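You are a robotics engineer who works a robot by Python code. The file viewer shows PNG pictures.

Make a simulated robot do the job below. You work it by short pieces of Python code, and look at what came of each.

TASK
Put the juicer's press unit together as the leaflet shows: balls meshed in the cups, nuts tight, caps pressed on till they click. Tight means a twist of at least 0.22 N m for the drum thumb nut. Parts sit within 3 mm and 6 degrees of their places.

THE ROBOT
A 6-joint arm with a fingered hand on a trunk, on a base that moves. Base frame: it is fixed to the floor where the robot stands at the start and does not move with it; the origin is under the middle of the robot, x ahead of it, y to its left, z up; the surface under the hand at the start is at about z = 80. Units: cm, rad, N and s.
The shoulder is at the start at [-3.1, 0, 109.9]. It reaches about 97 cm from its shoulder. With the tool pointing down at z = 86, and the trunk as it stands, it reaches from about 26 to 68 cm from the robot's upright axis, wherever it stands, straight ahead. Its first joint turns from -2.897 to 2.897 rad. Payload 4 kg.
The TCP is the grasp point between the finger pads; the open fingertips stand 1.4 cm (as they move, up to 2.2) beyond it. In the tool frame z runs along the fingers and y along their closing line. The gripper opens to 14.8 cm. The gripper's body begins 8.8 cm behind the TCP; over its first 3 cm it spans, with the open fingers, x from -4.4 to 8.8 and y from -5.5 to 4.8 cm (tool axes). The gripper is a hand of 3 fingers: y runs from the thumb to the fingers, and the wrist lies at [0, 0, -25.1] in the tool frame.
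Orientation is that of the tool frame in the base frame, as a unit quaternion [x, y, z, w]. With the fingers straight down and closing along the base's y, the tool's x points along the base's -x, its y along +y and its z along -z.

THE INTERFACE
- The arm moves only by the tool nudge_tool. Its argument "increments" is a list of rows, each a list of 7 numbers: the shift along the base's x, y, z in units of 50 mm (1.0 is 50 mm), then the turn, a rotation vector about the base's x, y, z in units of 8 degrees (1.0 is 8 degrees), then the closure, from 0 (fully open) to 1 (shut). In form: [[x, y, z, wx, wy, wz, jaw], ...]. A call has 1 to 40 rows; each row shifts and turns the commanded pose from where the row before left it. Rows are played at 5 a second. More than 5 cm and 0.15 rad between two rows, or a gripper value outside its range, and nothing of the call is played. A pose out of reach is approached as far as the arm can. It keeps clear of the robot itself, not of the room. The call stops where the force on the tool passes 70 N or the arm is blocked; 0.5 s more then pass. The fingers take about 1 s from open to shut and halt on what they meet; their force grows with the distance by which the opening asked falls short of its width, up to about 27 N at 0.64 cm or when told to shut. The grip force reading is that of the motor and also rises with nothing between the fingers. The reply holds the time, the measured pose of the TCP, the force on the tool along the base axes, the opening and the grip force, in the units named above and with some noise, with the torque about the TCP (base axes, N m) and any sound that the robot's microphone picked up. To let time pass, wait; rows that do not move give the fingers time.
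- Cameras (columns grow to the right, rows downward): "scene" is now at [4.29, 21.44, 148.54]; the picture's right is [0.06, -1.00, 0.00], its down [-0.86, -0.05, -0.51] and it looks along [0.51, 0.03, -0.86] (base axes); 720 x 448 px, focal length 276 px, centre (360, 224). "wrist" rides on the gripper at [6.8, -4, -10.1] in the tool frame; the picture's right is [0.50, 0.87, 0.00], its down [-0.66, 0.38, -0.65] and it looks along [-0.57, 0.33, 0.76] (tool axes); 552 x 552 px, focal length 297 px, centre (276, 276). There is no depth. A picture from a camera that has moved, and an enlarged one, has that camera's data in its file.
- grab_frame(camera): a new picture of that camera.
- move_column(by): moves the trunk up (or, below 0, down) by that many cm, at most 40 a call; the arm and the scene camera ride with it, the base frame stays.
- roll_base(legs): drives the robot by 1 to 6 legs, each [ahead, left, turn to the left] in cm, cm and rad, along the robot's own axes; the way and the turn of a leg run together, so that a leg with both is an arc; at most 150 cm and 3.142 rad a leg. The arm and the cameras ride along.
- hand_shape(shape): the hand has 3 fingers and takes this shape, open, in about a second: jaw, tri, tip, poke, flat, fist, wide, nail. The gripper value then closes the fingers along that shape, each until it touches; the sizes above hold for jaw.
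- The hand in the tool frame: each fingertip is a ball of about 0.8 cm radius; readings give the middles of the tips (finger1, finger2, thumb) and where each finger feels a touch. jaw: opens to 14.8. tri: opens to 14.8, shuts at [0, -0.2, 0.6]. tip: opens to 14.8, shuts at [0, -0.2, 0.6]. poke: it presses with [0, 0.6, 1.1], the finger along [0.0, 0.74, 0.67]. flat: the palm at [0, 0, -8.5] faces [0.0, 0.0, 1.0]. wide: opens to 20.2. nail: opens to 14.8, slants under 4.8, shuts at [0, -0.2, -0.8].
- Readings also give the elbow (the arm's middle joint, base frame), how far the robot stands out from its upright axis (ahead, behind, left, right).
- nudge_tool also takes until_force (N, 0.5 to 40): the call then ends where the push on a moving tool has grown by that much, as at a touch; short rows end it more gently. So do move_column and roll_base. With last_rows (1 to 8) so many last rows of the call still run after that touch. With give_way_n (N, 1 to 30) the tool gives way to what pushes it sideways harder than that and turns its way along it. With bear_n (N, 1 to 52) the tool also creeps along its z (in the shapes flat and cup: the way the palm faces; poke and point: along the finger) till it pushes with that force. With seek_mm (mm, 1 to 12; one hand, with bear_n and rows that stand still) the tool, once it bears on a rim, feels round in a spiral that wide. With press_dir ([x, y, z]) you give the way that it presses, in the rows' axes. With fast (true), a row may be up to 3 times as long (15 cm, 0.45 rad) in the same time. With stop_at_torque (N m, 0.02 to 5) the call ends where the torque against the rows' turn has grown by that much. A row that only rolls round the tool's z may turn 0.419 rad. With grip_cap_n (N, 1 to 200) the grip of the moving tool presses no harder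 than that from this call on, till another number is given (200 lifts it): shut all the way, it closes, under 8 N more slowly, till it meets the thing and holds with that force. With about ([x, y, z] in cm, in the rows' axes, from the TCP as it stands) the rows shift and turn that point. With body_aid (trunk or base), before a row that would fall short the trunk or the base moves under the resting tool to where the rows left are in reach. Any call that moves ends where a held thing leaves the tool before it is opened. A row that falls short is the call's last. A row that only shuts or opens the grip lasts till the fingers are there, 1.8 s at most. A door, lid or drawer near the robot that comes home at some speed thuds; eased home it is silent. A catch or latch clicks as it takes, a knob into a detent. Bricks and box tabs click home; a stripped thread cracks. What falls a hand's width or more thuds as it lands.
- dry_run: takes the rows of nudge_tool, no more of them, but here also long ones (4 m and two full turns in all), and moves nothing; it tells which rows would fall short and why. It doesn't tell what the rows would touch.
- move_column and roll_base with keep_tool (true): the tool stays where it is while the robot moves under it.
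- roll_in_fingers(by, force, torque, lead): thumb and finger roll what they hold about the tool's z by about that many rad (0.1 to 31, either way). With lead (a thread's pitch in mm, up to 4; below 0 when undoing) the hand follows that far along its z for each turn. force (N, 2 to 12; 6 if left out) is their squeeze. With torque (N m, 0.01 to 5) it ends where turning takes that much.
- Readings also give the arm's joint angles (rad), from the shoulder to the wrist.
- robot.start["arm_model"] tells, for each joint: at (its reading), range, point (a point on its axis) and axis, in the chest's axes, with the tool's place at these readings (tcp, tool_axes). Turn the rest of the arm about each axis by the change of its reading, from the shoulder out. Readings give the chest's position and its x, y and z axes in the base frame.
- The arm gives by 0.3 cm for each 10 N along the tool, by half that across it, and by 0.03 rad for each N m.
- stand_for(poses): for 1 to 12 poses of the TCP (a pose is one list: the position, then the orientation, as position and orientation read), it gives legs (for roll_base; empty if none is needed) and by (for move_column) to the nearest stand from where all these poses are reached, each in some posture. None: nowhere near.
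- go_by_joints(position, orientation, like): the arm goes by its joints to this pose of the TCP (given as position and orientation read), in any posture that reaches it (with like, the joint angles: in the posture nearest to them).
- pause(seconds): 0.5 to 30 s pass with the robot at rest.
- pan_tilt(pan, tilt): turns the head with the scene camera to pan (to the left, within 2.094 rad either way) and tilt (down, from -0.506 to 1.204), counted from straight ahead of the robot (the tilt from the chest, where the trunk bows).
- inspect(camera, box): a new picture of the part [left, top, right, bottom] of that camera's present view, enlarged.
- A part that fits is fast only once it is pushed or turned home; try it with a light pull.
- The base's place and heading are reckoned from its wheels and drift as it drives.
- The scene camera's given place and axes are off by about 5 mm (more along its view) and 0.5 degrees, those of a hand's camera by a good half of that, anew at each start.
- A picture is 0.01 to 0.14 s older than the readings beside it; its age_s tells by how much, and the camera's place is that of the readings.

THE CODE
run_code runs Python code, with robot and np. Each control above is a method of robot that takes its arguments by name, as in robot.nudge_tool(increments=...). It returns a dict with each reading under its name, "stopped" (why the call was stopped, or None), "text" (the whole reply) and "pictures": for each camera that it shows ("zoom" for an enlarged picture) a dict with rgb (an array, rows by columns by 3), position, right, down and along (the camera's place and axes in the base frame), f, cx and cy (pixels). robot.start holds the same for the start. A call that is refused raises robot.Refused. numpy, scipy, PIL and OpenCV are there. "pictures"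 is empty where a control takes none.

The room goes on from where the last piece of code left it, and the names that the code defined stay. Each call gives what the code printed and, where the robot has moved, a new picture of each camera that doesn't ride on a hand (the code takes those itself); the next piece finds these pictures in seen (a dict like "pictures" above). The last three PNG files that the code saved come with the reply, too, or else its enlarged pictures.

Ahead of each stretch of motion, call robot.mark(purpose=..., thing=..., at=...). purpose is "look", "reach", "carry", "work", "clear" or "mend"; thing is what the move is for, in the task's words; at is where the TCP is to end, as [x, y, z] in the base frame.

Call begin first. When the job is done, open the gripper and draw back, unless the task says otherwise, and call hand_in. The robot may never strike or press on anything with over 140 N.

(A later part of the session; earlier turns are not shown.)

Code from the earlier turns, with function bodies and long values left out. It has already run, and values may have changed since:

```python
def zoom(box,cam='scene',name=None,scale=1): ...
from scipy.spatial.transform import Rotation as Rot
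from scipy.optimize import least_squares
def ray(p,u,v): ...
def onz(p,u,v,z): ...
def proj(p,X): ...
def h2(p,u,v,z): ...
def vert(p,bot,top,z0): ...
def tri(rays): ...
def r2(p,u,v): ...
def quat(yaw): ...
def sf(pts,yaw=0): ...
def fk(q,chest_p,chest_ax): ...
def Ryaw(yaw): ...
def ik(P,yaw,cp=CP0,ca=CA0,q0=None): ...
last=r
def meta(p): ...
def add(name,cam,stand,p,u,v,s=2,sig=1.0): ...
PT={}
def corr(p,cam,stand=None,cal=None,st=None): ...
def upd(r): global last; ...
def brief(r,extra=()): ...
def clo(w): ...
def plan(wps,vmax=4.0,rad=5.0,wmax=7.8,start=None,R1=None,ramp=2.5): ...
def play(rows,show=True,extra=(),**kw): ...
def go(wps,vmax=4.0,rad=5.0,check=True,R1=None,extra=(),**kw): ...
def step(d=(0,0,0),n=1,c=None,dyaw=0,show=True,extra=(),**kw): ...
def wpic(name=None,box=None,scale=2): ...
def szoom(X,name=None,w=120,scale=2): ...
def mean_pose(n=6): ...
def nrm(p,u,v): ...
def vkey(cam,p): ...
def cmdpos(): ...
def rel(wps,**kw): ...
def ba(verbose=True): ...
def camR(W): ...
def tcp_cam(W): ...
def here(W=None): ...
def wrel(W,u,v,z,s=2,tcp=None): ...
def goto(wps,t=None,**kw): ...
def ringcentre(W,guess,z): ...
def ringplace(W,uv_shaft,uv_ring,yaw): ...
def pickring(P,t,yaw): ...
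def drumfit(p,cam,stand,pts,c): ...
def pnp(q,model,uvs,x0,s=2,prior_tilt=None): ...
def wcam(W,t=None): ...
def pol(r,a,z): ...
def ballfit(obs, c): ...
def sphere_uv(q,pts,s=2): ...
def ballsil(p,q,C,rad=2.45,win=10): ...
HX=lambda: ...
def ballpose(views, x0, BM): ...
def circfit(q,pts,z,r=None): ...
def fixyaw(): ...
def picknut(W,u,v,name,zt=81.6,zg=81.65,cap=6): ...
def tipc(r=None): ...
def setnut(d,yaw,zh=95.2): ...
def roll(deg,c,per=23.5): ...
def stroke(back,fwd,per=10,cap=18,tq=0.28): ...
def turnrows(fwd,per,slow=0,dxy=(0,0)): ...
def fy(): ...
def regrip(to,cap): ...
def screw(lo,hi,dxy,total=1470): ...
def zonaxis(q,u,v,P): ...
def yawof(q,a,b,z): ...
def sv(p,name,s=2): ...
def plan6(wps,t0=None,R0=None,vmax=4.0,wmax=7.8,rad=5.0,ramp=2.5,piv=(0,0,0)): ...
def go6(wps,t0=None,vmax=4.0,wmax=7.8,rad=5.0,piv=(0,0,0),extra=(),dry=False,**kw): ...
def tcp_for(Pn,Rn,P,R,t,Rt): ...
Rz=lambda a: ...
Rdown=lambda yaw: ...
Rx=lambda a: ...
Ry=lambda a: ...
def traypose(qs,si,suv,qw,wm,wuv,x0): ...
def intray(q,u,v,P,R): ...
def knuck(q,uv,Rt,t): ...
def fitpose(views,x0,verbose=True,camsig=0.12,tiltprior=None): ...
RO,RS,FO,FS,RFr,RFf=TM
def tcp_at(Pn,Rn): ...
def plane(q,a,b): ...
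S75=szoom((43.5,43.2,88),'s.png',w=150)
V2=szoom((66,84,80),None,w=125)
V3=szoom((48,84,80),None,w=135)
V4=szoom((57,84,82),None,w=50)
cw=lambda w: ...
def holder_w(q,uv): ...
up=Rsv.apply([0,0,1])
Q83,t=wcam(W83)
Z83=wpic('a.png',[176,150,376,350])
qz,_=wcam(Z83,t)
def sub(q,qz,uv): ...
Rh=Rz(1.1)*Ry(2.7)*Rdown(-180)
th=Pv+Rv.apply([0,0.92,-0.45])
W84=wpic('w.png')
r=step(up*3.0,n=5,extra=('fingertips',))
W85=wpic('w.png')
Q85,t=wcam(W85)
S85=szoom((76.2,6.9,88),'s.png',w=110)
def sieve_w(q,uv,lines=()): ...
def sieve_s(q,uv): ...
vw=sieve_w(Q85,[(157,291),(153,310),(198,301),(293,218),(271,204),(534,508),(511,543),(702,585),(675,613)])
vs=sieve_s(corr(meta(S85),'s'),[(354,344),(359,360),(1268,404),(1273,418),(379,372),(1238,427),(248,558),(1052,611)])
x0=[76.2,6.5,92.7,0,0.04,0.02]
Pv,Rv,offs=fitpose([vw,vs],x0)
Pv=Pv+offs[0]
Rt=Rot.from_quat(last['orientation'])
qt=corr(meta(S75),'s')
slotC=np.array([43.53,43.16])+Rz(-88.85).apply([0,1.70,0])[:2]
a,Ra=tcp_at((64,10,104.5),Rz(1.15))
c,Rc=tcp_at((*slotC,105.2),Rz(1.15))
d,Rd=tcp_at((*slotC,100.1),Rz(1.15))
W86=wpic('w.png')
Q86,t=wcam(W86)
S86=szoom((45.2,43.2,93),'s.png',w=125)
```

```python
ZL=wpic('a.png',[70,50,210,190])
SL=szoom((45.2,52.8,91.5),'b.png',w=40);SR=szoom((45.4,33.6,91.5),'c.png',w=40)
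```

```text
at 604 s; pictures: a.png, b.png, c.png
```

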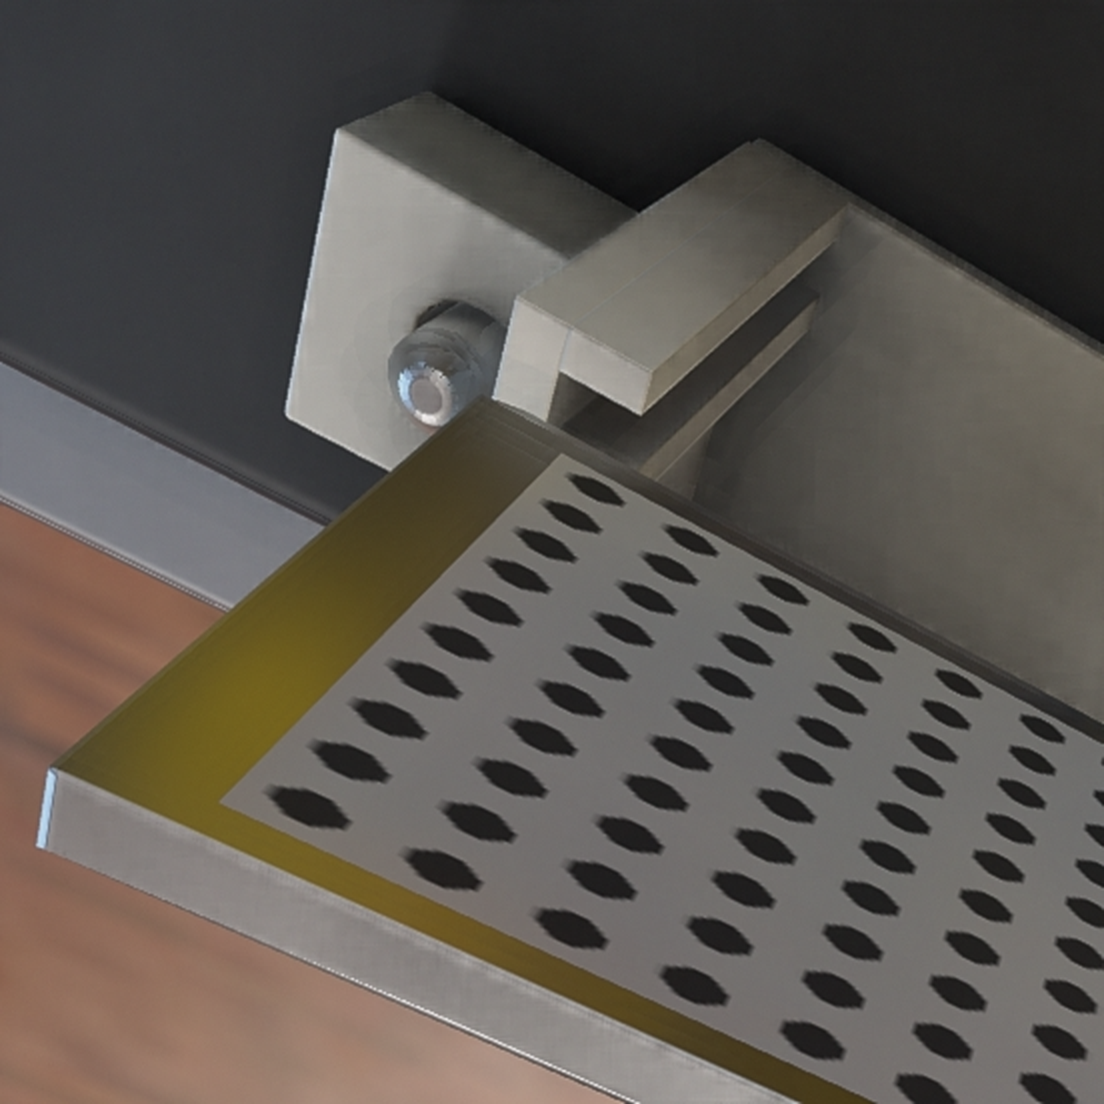

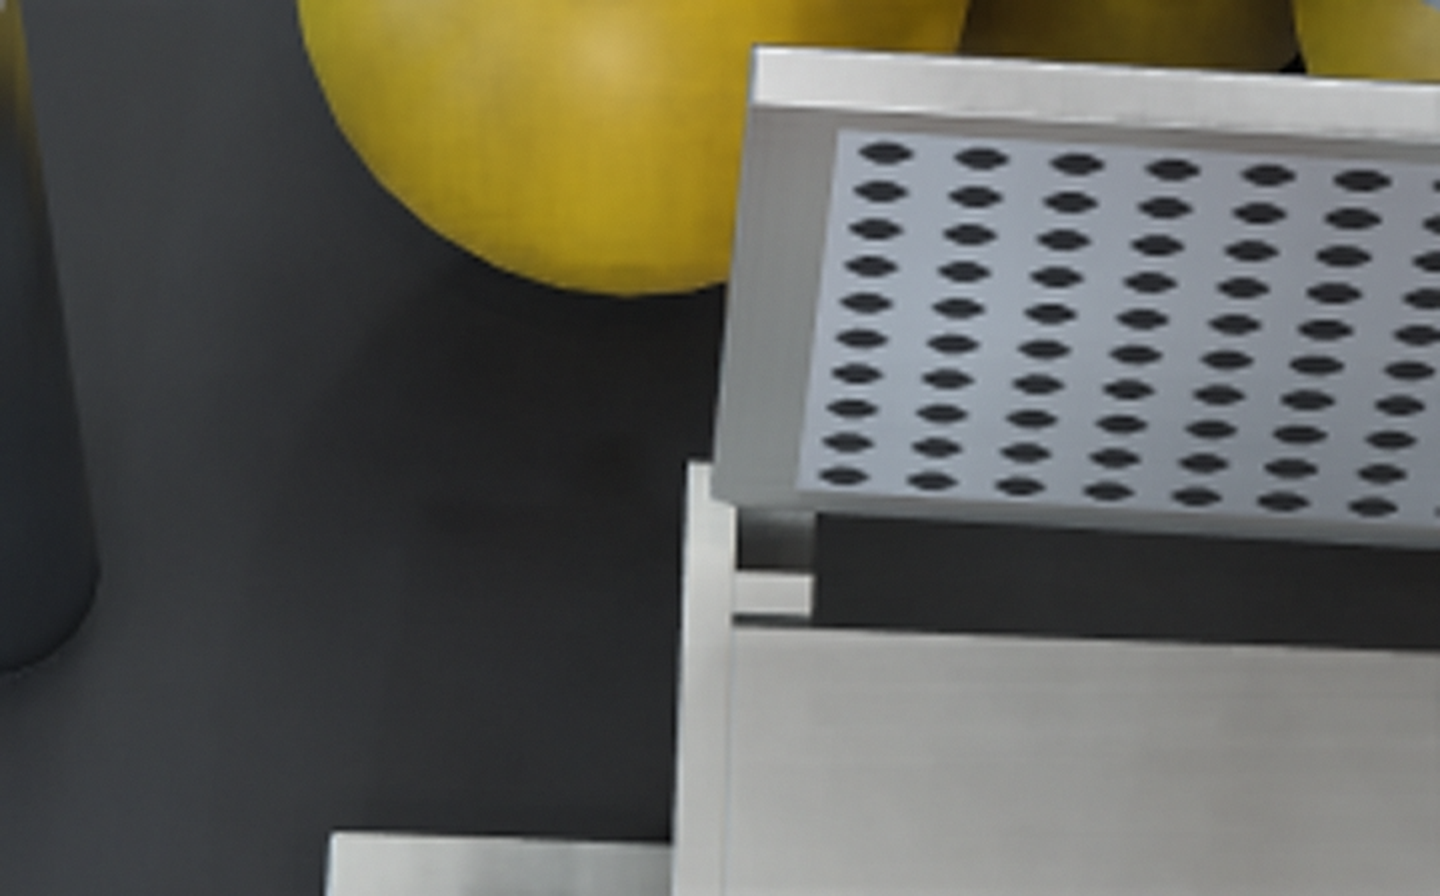

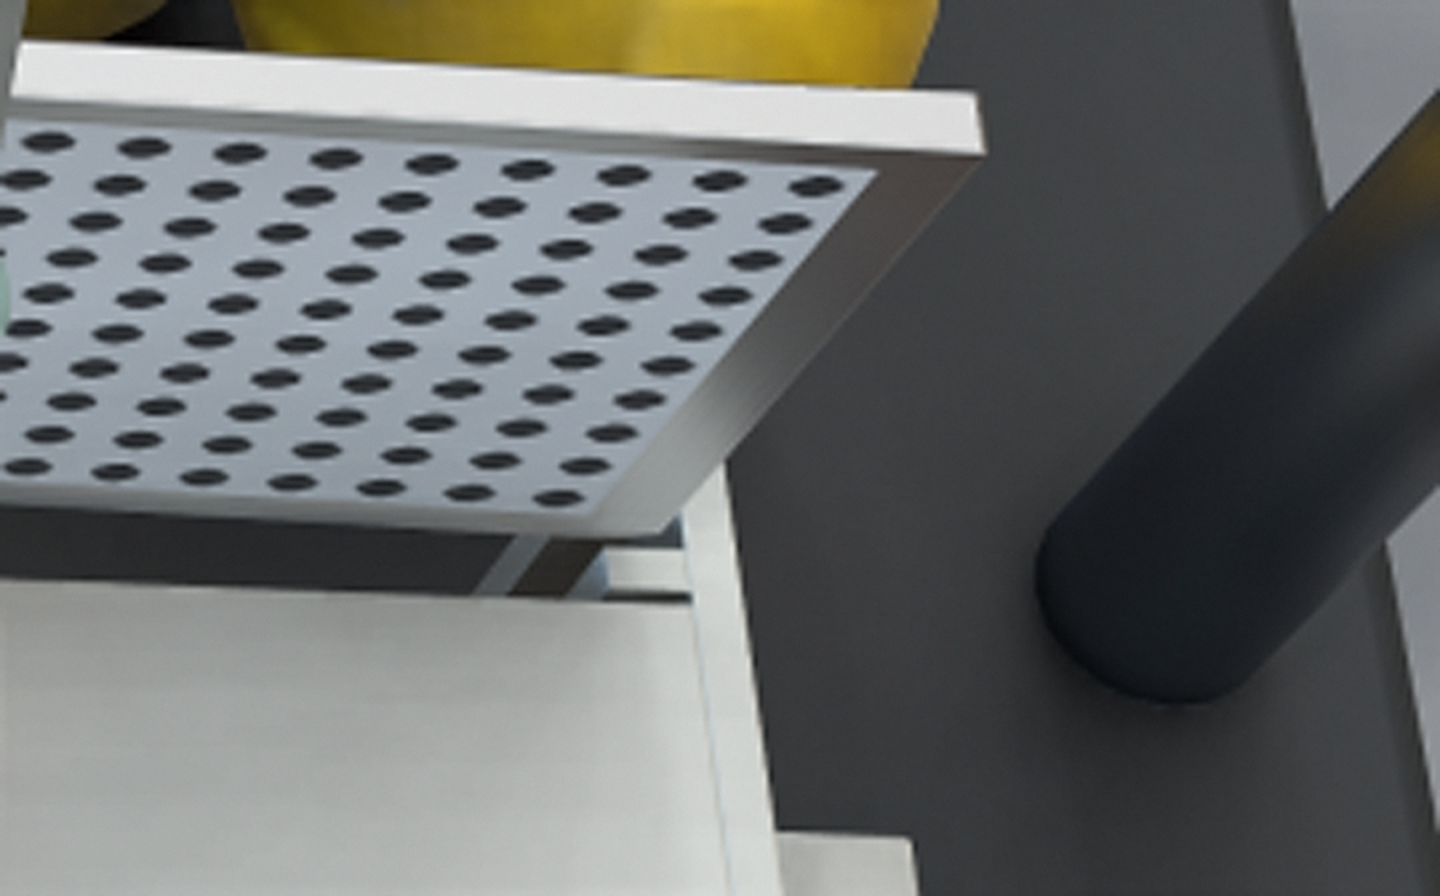

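```python
PTR=np.array([43.53,43.16,90.35]);RTR=Rz(-88.85)
def camfix(q,pts,rot=False):
    X=np.array([RTR.apply(m)+PTR for m,_ in pts]);uv=np.array([p for _,p in pts],float)
    def mk(x):
        g=dict(q);R_=Rot.from_rotvec(x[3:]);g['position']=q['position']+x[:3]
        for k in ('right','down','along'): g[k]=R_.apply(q[k])
        return g
    s=least_squares(lambda x:np.r_[((proj(mk(x),X)*2-uv)/1.0).ravel(),x[:3]/0.15,x[3:]/0.003],np.zeros(6))
    print('cam',s.x[:3].round(2),np.degrees(s.x[3:]).round(2),'res',(proj(mk(s.x),X)*2-uv).round(1).tolist());return mk(s.x)
qs=corr(meta(S86),'s');qL=corr(meta(SL),'s');qR=corr(meta(SR),'s');qz,_=wcam(ZL,t)
def sub(q,qz,uv):
    o,d=r2(qz,*uv);return proj(q,q['position']+d*15)*2
L_=lambda uv:sub(qs,qL,uv);R_f=lambda uv:sub(qs,qR,uv);Z_=lambda uv:sub(Q86,qz,uv)
qs2=camfix(qs,[(FO,L_((689,463))),((-9.62,1.45,0),L_((737,571))),(RFf,L_((733,628))),((-12.5,1.17,-4.75),L_((333,832))),((9.62,1.45,0),R_f((686,548))),(RFr,R_f((692,604))),((12.5,1.17,-4.75),R_f((911,840))),(FS,(176,688)),(RS,(1253,733)),((-9.9,-2.285,-6.9),(176,794)),((9.9,-2.285,-6.9),(1153,833))])
qw2=camfix(Q86,[(FO,Z_((519,297))),((-9.07,2.285,0),Z_((653,371))),((-9.07,1.95,0),Z_((642,414))),((-9.62,1.95,0),Z_((561,372))),((-9.9,2.285,-6.9),Z_((757,138))),((-12.5,1.17,-4.75),Z_((337,130))),((-12.5,-1.17,-4.75),Z_((287,416))),(RO,(806,474))])
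vw=sieve_w(qw2,[Z_((52,769)),Z_((38,846)),Z_((219,801)),Z_((561,453)),Z_((487,396)),(537,508),(513,543),(705,583),(678,610)])
vs=sieve_s(qs2,[L_((757,45)),L_((753,107)),R_f((976,93)),R_f((986,155)),L_((839,129)),R_f((878,171)),L_((798,491)),R_f((594,515))])
x0=[45.2,43.2,100,0,0,0.02]
def rep(P,R): print('   bottom ends in tray frame',RTR.inv().apply(R.apply([[0,9.54,-8.9],[0,-9.54,-8.9]])+P-PTR).round(2).tolist())
for v in ([vw],[vs],[vw,vs]):
    Pv,Rv,offs=fitpose(v,x0,camsig=0.02);rep(Pv,Rv)
```

```text
cam [ 0.02 -0.05 -0.22] [ 0.04 -0.03 -0.01] res [[1.7, -0.7], [-2.6, 1.8], [-1.7, -2.1], [0.2, -0.4], [0.9, 2.4], [1.1, -0.9], [-0.5, -1.3], [1.9, 1.1], [-1.4, -1.0], [1.2, 0.0], [-0.8, 1.1]]
cam [ 0.07  0.1  -0.11] [-0.   -0.1   0.03] res [[1.5, 0.3], [-0.4, -0.6], [-0.9, 0.8], [-1.3, -0.1], [1.5, -0.1], [0.1, -0.1], [-0.4, 0.0], [-0.1, -0.6]]
pos [45.25 43.23 99.79] lean [ 0.15 -1.33] yaw 1.00 rms 1.04 sd [0.21 0.29 0.24] cam offs [ 0. -0.  0.]
   bottom ends in tray frame [[-9.78, 1.73, 0.76], [9.3, 1.68, 0.32]]
pos [45.33 43.16 99.62] lean [ 0.24 -1.47] yaw 0.48 rms 0.51 sd [0.21 0.22 0.11] cam offs [ 0. -0. -0.]
   bottom ends in tray frame [[-9.72, 1.88, 0.62], [9.35, 1.65, 0.13]]
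pos [45.25 43.18 99.76] lean [ 0.27 -1.69] yaw 0.63 rms 1.01 sd [0.1  0.16 0.06] cam offs [-0.02  0.02  0.    0.02 -0.02 -0.  ]
   bottom ends in tray frame [[-9.78, 1.77, 0.8], [9.29, 1.59, 0.23]]
at 604 s; pictures: none, as the robot has not moved
```

```python
Rt=Rot.from_quat(last['orientation'])
Rv=Rot.from_rotvec(np.radians([1.55,0.25,0]))*Rz(0.57);print(np.degrees(Rv.apply([0,0,1])[:2]))
Bc=PTR+RTR.apply([-0.21,1.72,0.47]);Pv=Bc-Rv.apply([0,0,-8.9])
tn,Rn=tcp_for(PTR+RTR.apply([0,1.70,0.35+8.9]),Rz(1.15),Pv,Rv,t,Rt);print(tn-t)
go6([(tn,Rn,None)],t0=t,wmax=2,vmax=0.5,show=False)
r=step((0,0,-1.0),n=5,until_force=1.5,extra=('fingertips',))
W87=wpic();Q87,t=wcam(W87);print(t)
ZL2=wpic('a.png',[70,50,210,190]);S87=szoom((45.2,43.2,93),'s.png',w=125)
```

```text
[ 0.25 -1.55]
[-0.07  0.02 -0.16]
t 606.1 p [45.02, 44.53, 98.33] yaw -178.2 tilt [-0.39 -4.24] F [0.7, -0.1, -2.1] T [0.01, 0.04, 0.02] w 1.68 gf 8.5  
    fingertips: [[1.21, 0.86, 0.59], [-1.01, 0.68, 0.62], [0.03, -1.44, 0.37]]
    touch: [[0.79, 0.83, 0.51], [-0.5, 0.78, 0.62], [-0.04, -0.87, 0.45]]
    joints allow a turn about the tool's z of: [0.698, -5.236]
[45.12 44.59 98.39]
at 606 s; pictures: scene, a.png, s.png
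```

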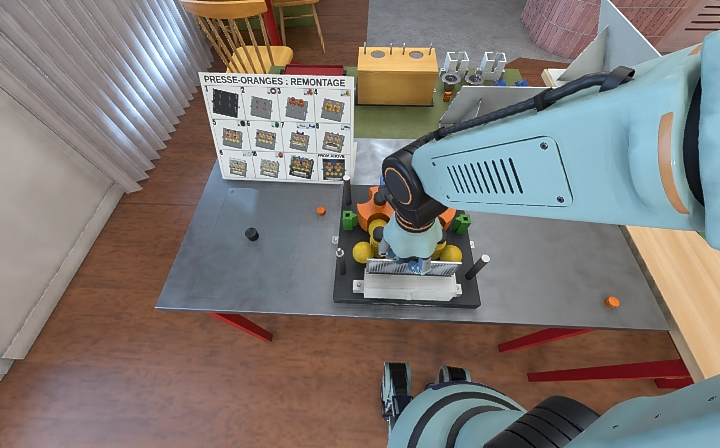

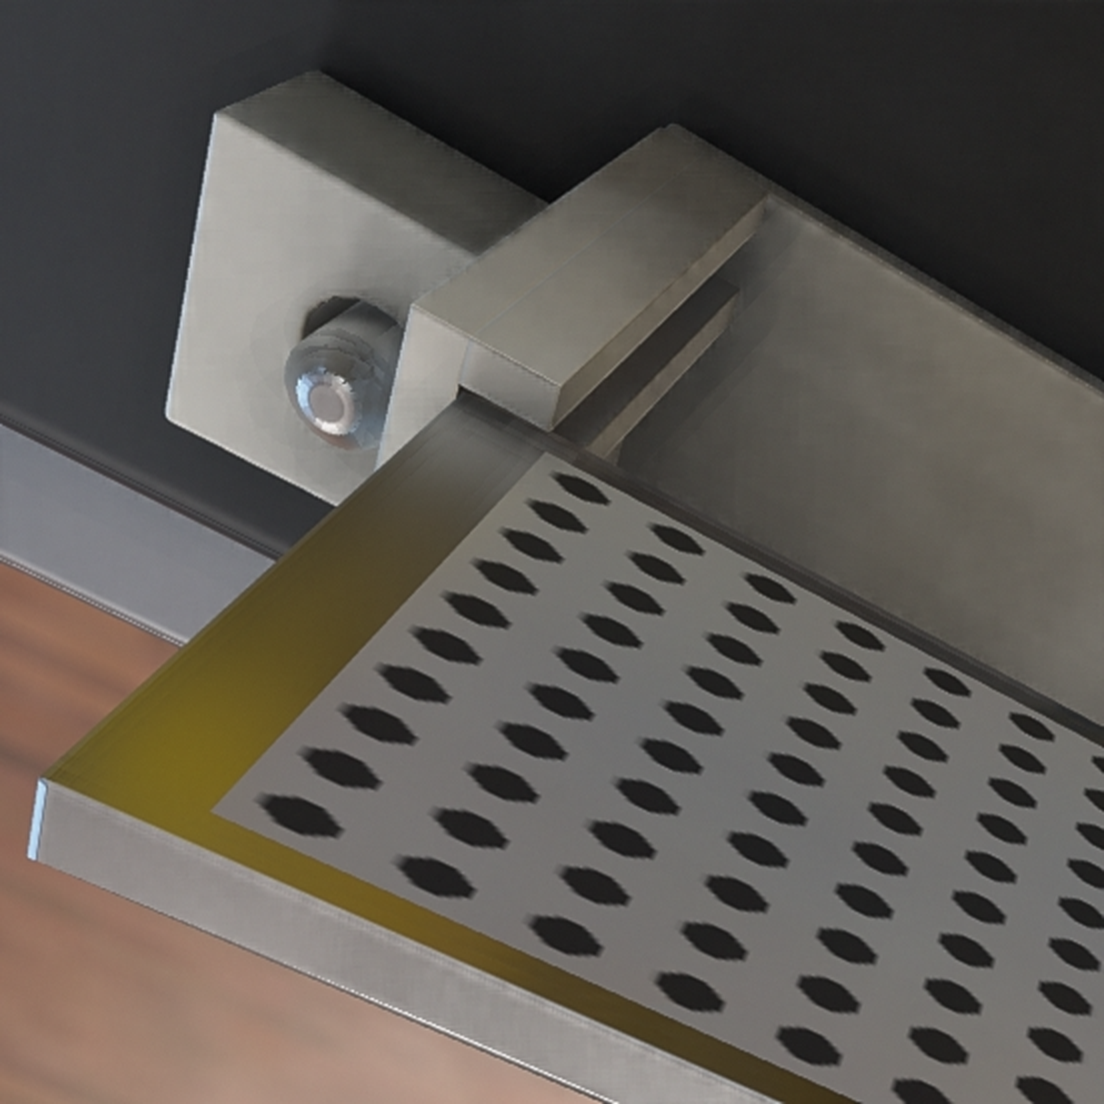

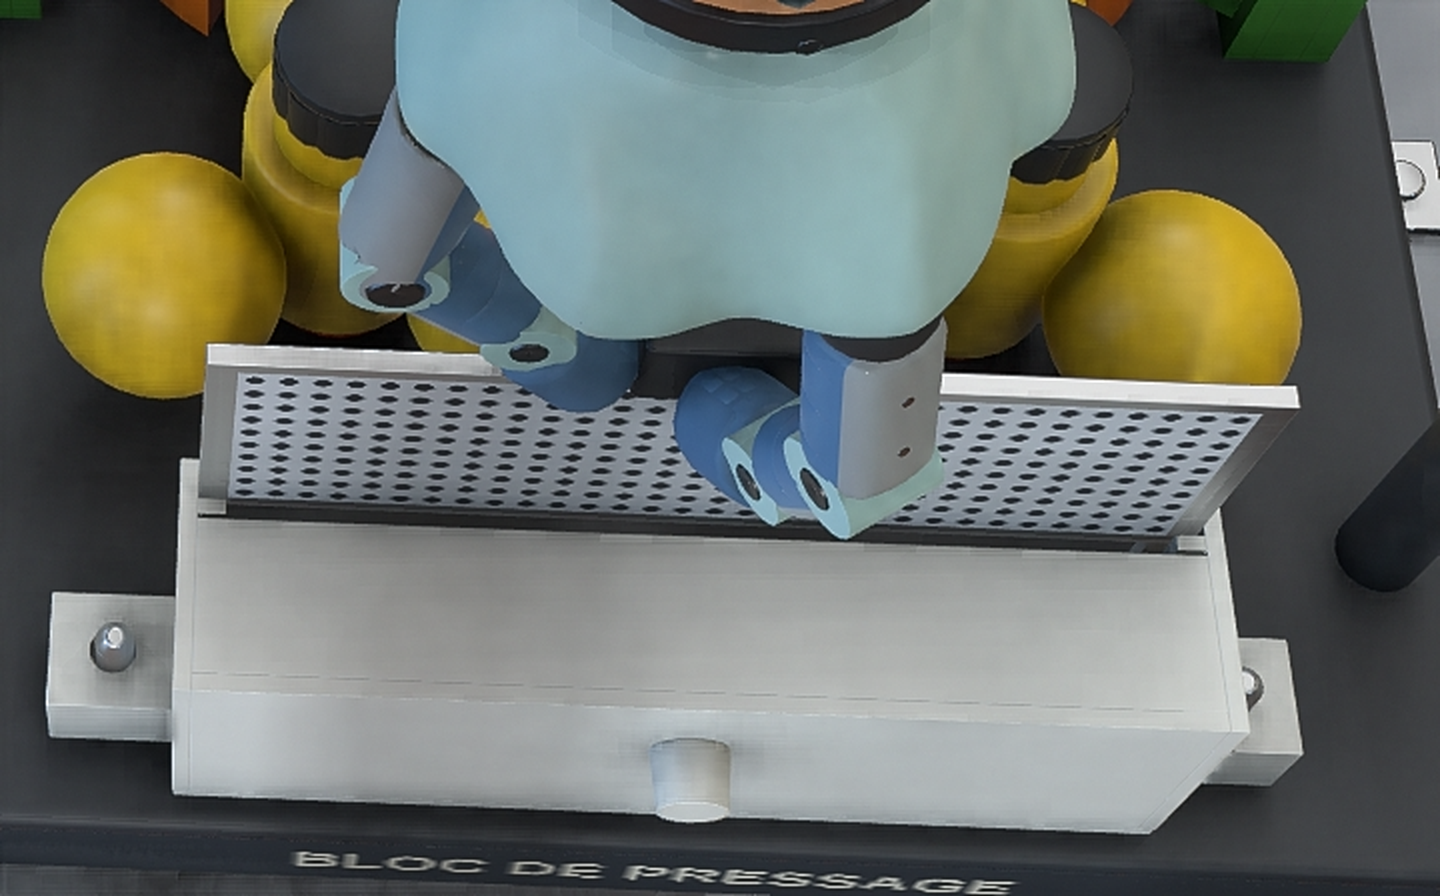

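```python
r=step((0.02,-0.06,-6.3),n=14,until_force=3.0,extra=('fingertips',))
W88=wpic('w.png');Q88,t=wcam(W88);print(t)
S88=szoom((45.2,43.2,91),'s.png',w=125)
```

```text
t 609.7 p [45.14, 44.47, 92.65] yaw -178.2 tilt [-0.39 -4.24] F [0.9, 0.6, -0.6] T [0.03, 0.01, -0.03] w 1.69 gf 7.5 STOP: stopped in row 14: the force on the tool changed by as much as was asked; the commanded pose now lies on the row's line, as far along as the tool got
    fingertips: [[1.21, 0.86, 0.59], [-0.96, 0.72, 0.5], [0.03, -1.44, 0.37]]
    touch: [[0.73, 0.85, 0.55], [-0.51, 0.65, 0.4], [-0.06, -0.89, 0.46]]
    joints allow a turn about the tool's z of: [0.698, -5.236]
    stopped in row 14: the force on the tool changed by as much as was asked; the commanded pose now lies on the row's line, as far along as the tool got
[45.12 44.62 92.48]
at 610 s; pictures: scene, w.png, s.png
```

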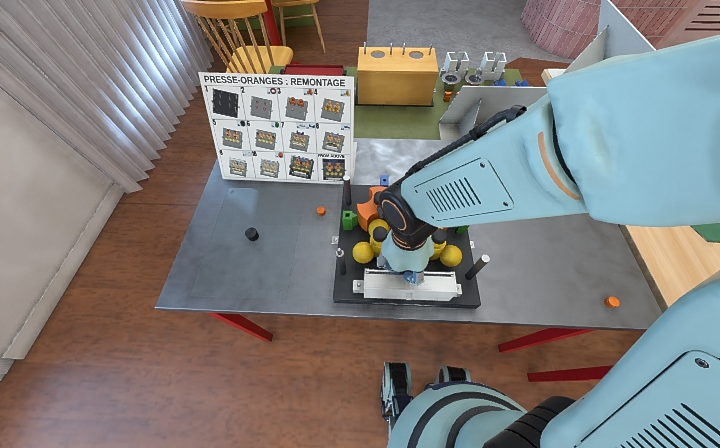

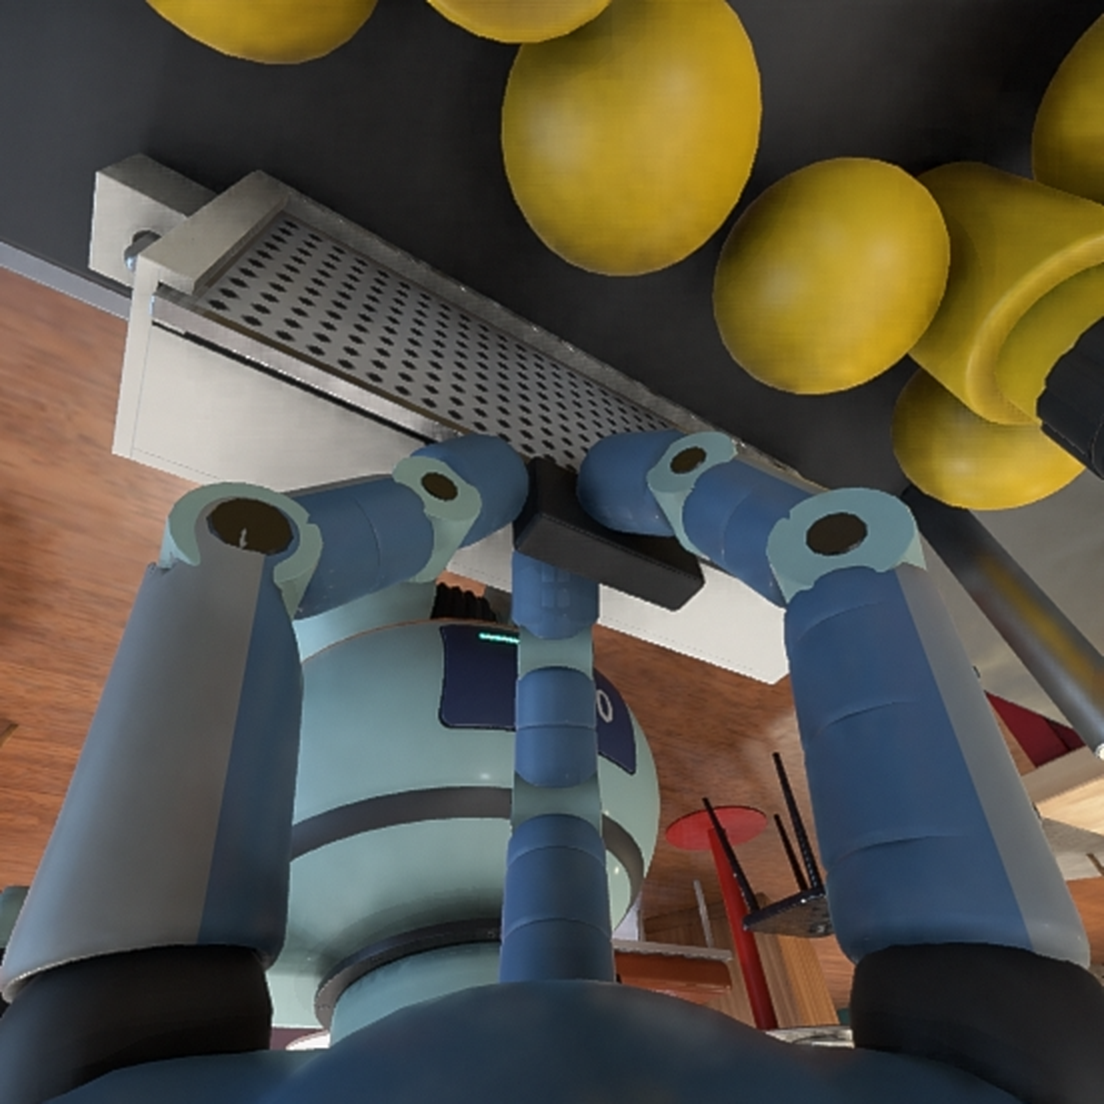

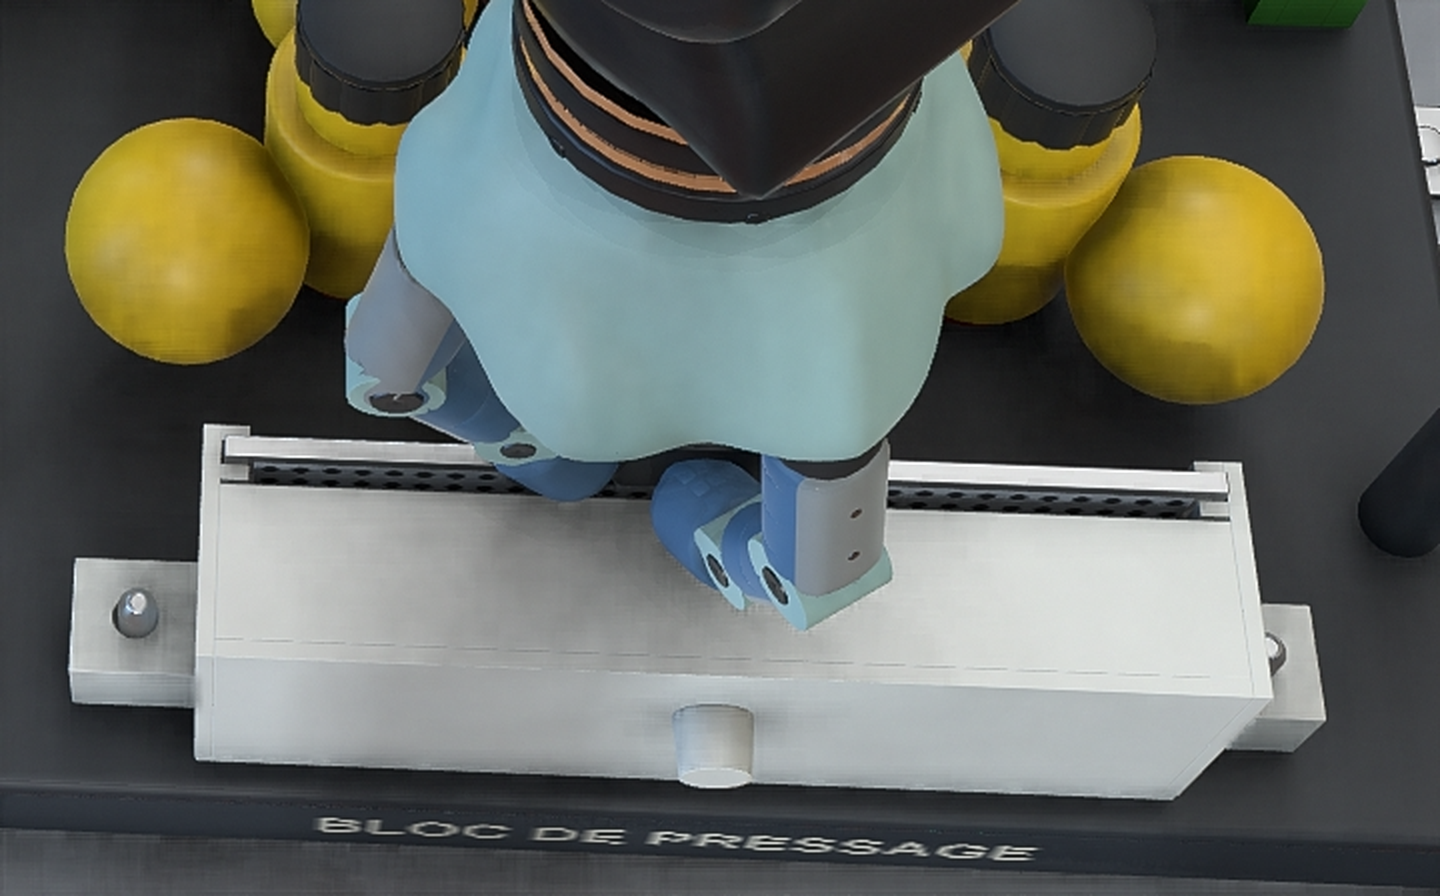

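```python
sv(V2,'a.png');sv(V3,'b.png');sv(V4,'c.png')
```

```text
at 610 s; pictures: a.png, b.png, c.png
```

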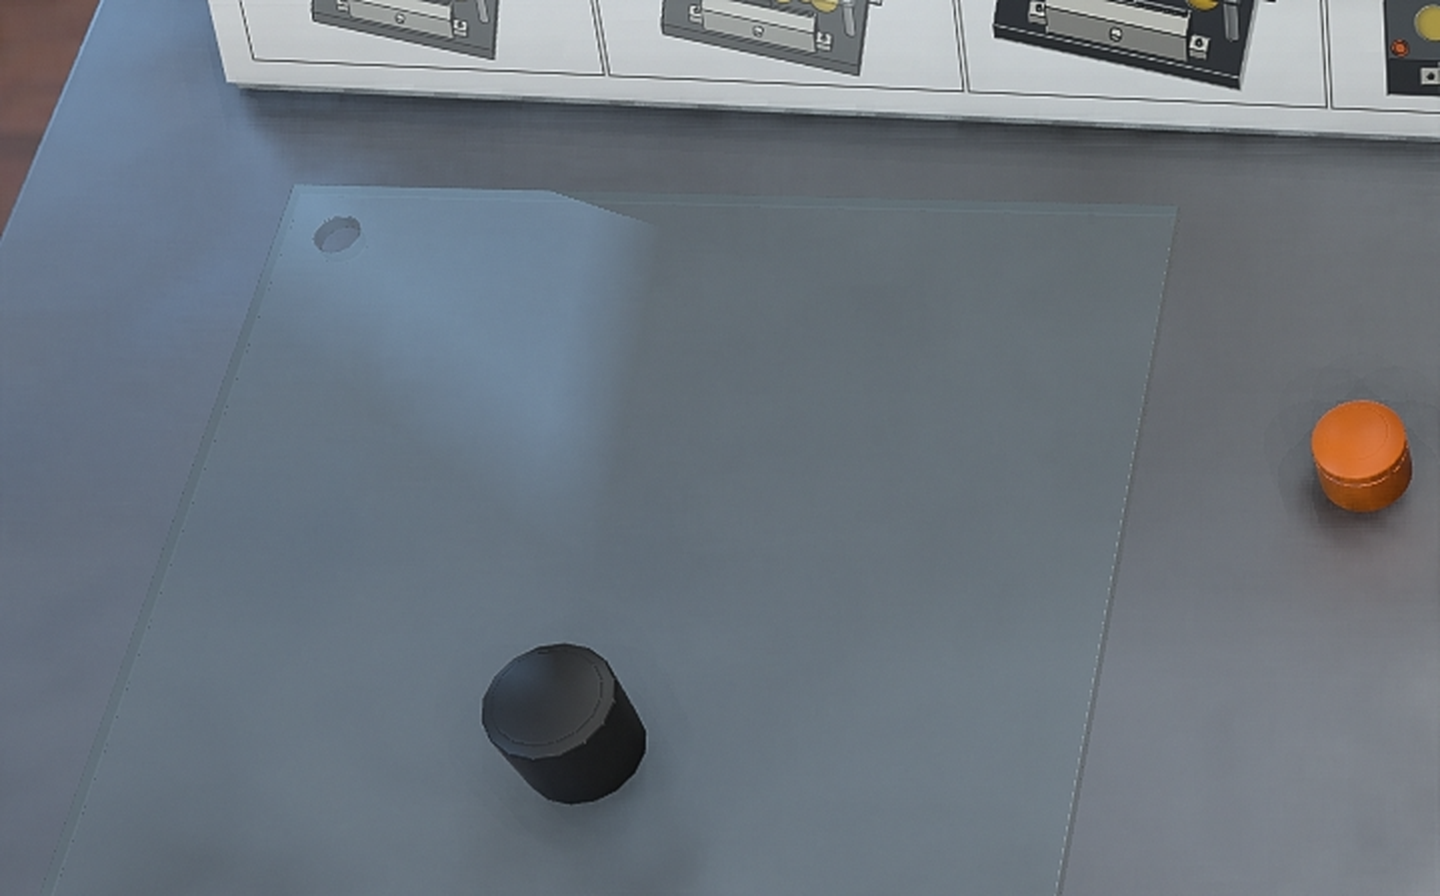

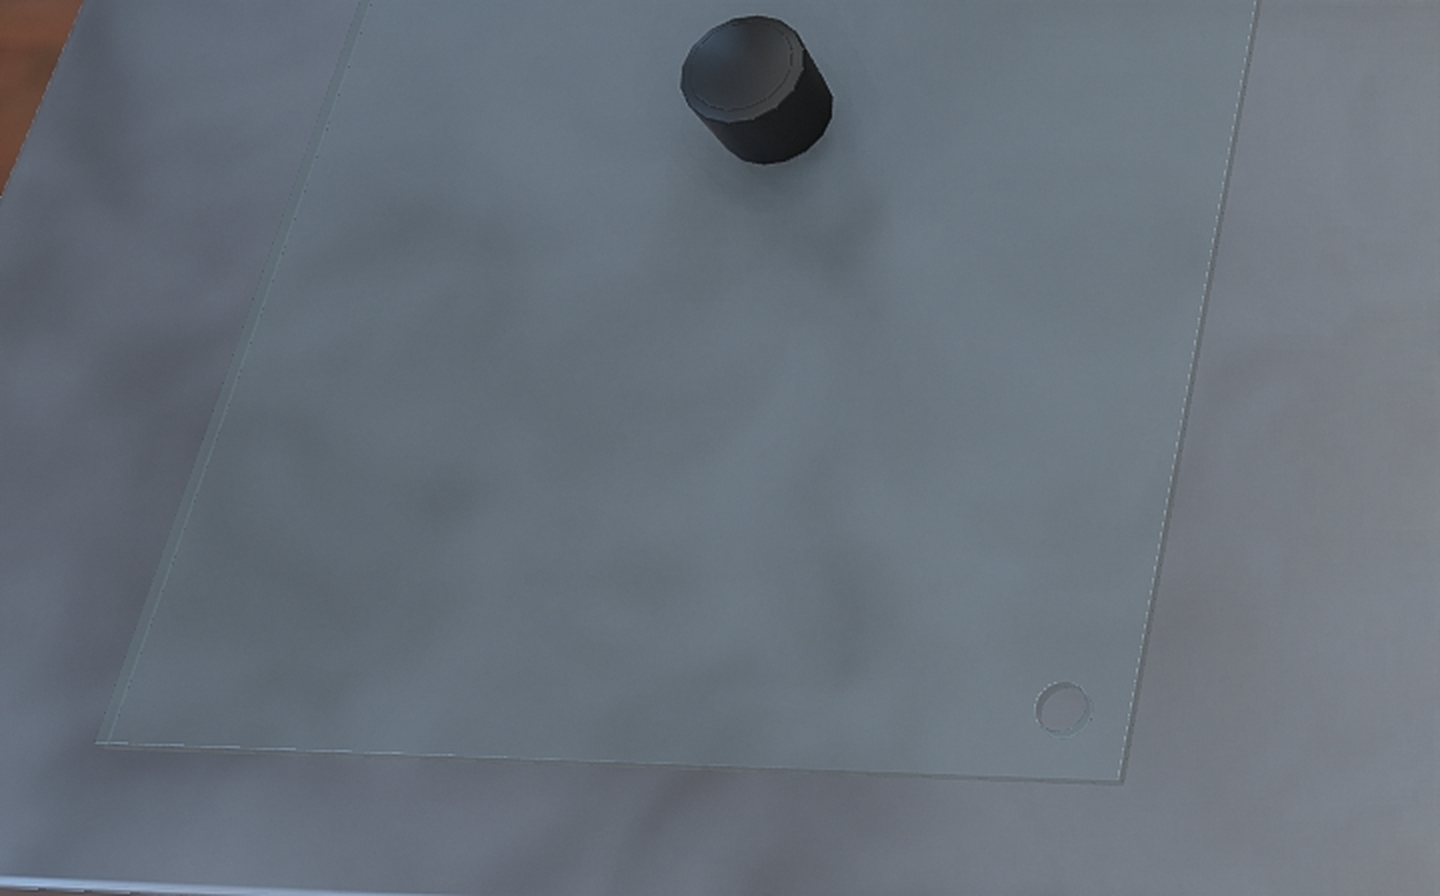

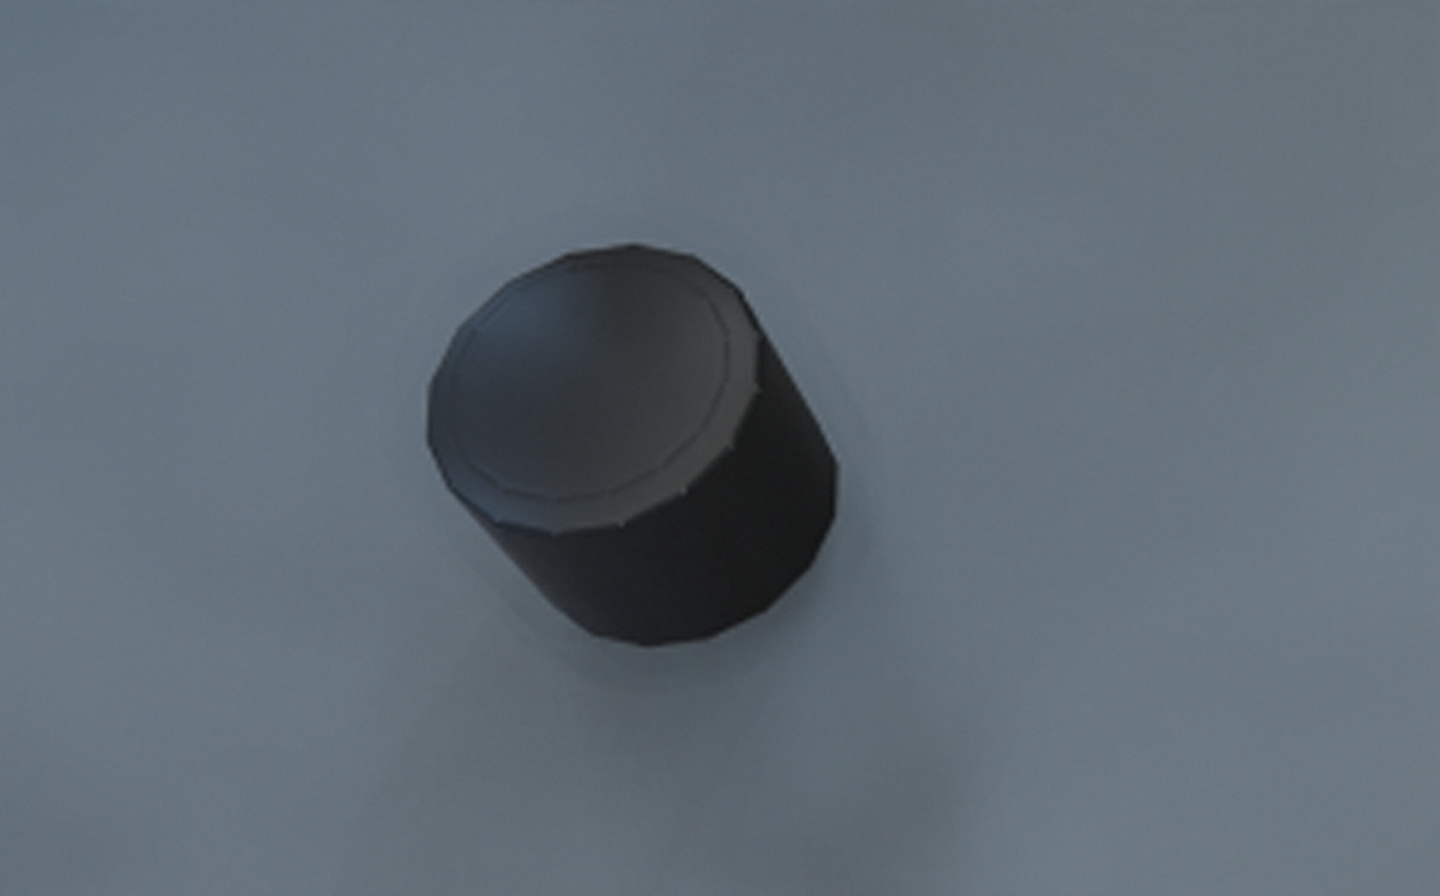

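```python
q2=corr(meta(V2),'s');q3=corr(meta(V3),'s');q4=corr(meta(V4),'s')
zc=80.33
C=[h2(q2,293,184,zc),h2(q2,1177,206,zc),h2(q3,95,742,zc),h2(q3,1120,778,zc)];print(np.round(C,2),np.mean(C,0))
HA=h2(q2,336.5,233,zc);HBc=h2(q3,1061,708,zc);print('holes',HA,HBc,(HA+HBc)/2,np.linalg.norm(HA-HBc),np.degrees(np.arctan2(*(HA-HBc)[1::-1])))
print('hole dia',np.linalg.norm(h2(q3,1034,708,zc)-h2(q3,1089,708,zc)))
d=PT['postRR']-PT['postFL'];print('pins',np.linalg.norm(d),np.degrees(np.arctan2(d[1],d[0])),(PT['postRR']+PT['postFL'])/2)
print('thickness',zonaxis(q3,1124,783,C[3]),zonaxis(q2,1176,214,C[1]))
kb=circfit(q4,[(838,468),(835,517),(808,568),(766,610),(712,637),(648,646),(594,633)],zc);print('knob base',kb)
for z in (82.3,82.6,82.9,83.2): print(z,circfit(q4,[(758,390),(733,446),(685,491),(622,524),(556,533),(498,521),(449,486),(427,435),(431,383),(458,331),(634,245),(696,258),(741,292),(760,340)],z))
print(h2(q2,1359,436,81.3))
```

```text
[[74.01 97.72 80.33]
 [74.61 73.42 80.33]
 [39.74 96.81 80.33]
 [40.39 72.49 80.33]] [57.19 85.11 80.33]
holes [72.42 96.02 80.33] [41.94 74.21 80.33] [57.18 85.12 80.33] 37.47830381117339 35.581287275725444
hole dia 1.3017343002630957
pins 37.38352800539786 -54.686144300553636 [57.99 43.46 96.31]
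thickness [40.39 72.49 79.92] [74.58 73.5  80.02]
knob base (array([57.21, 85.12,  1.48]), np.float64(0.012129899356870144))
82.3 (array([57.48, 85.39,  1.58]), np.float64(0.011601690265351738))
82.6 (array([57.32, 85.24,  1.58]), np.float64(0.01154910309247481))
82.9 (array([57.16, 85.09,  1.57]), np.float64(0.011496515918611339))
83.2 (array([57.01, 84.94,  1.56]), np.float64(0.01144392874698763))
[66.82 67.24 81.3 ]
at 610 s; pictures: none, as the robot has not moved
```

```python
K=np.array([57.2,85.11]);PC=np.array([57.99,43.46])
rows=plan6([((45.1,44.6,99.5),None,clo(4)),((55,78,96),Rdown(-142),None),((*K,88),Rdown(-140),None),((*K,81.7),Rdown(-140),None),((*K,86),Rdown(-140),None),((56.5,80,99.5),Rdown(-135),None),((*PC,99.5),Rdown(-50.3),None),((*PC,96.2),Rdown(-50.3),None)],t0=t,vmax=4.9,rad=0.5)
print(len(rows),robot.dry_run(increments=rows)['text'][:600])
```

```text
30 every row is in reach
fingertips at the last pose, as now bent (base frame): [[57.8, 44.8, 95.6], [59.1, 43.0, 95.6], [56.8, 42.4, 95.7]]
at 610 s; pictures: scene
```

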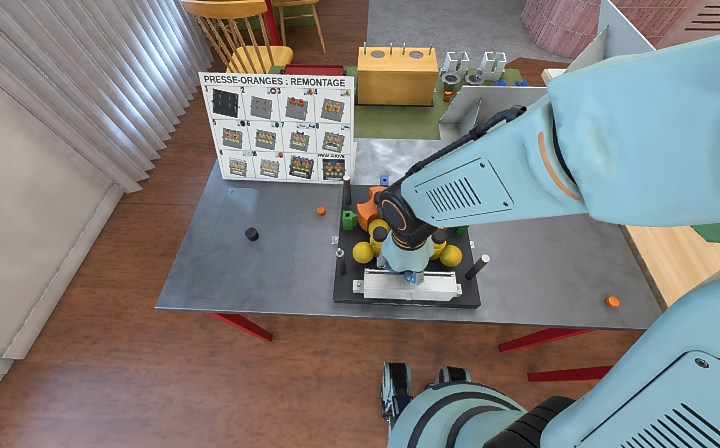

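```python
robot.mark(purpose='clear',thing='sieve',at=[45.1,44.6,96])
step(n=2,c=clo(3.0),show=False)
robot.mark(purpose='reach',thing='clear cover',at=[57.2,85.1,81.8])
t=here()
go6([((45.1,44.9,99.5),None,clo(3.4)),((51,64,99.5),Rdown(-155),clo(4.8)),((*K,92),Rdown(-140),None),((*K,85.4),Rdown(-140),None)],t0=t,vmax=4.0,rad=4)
W89=wpic('w.png');Q89,t=wcam(W89);print(t)
S89=szoom((45.2,43.2,91),'s.png',w=125)
```

```text
t 615.0 p [57.2, 85.13, 85.29] yaw -140.0 tilt [-0.15  0.07] F [-0.3, -0.1, 0.2] T [0.02, 0.0, 0.04] w 4.89 gf 0.0  
    joints allow a turn about the tool's z of: [1.047, -4.712]
[57.22 85.21 85.33]
at 615 s; pictures: scene, w.png, s.png
```

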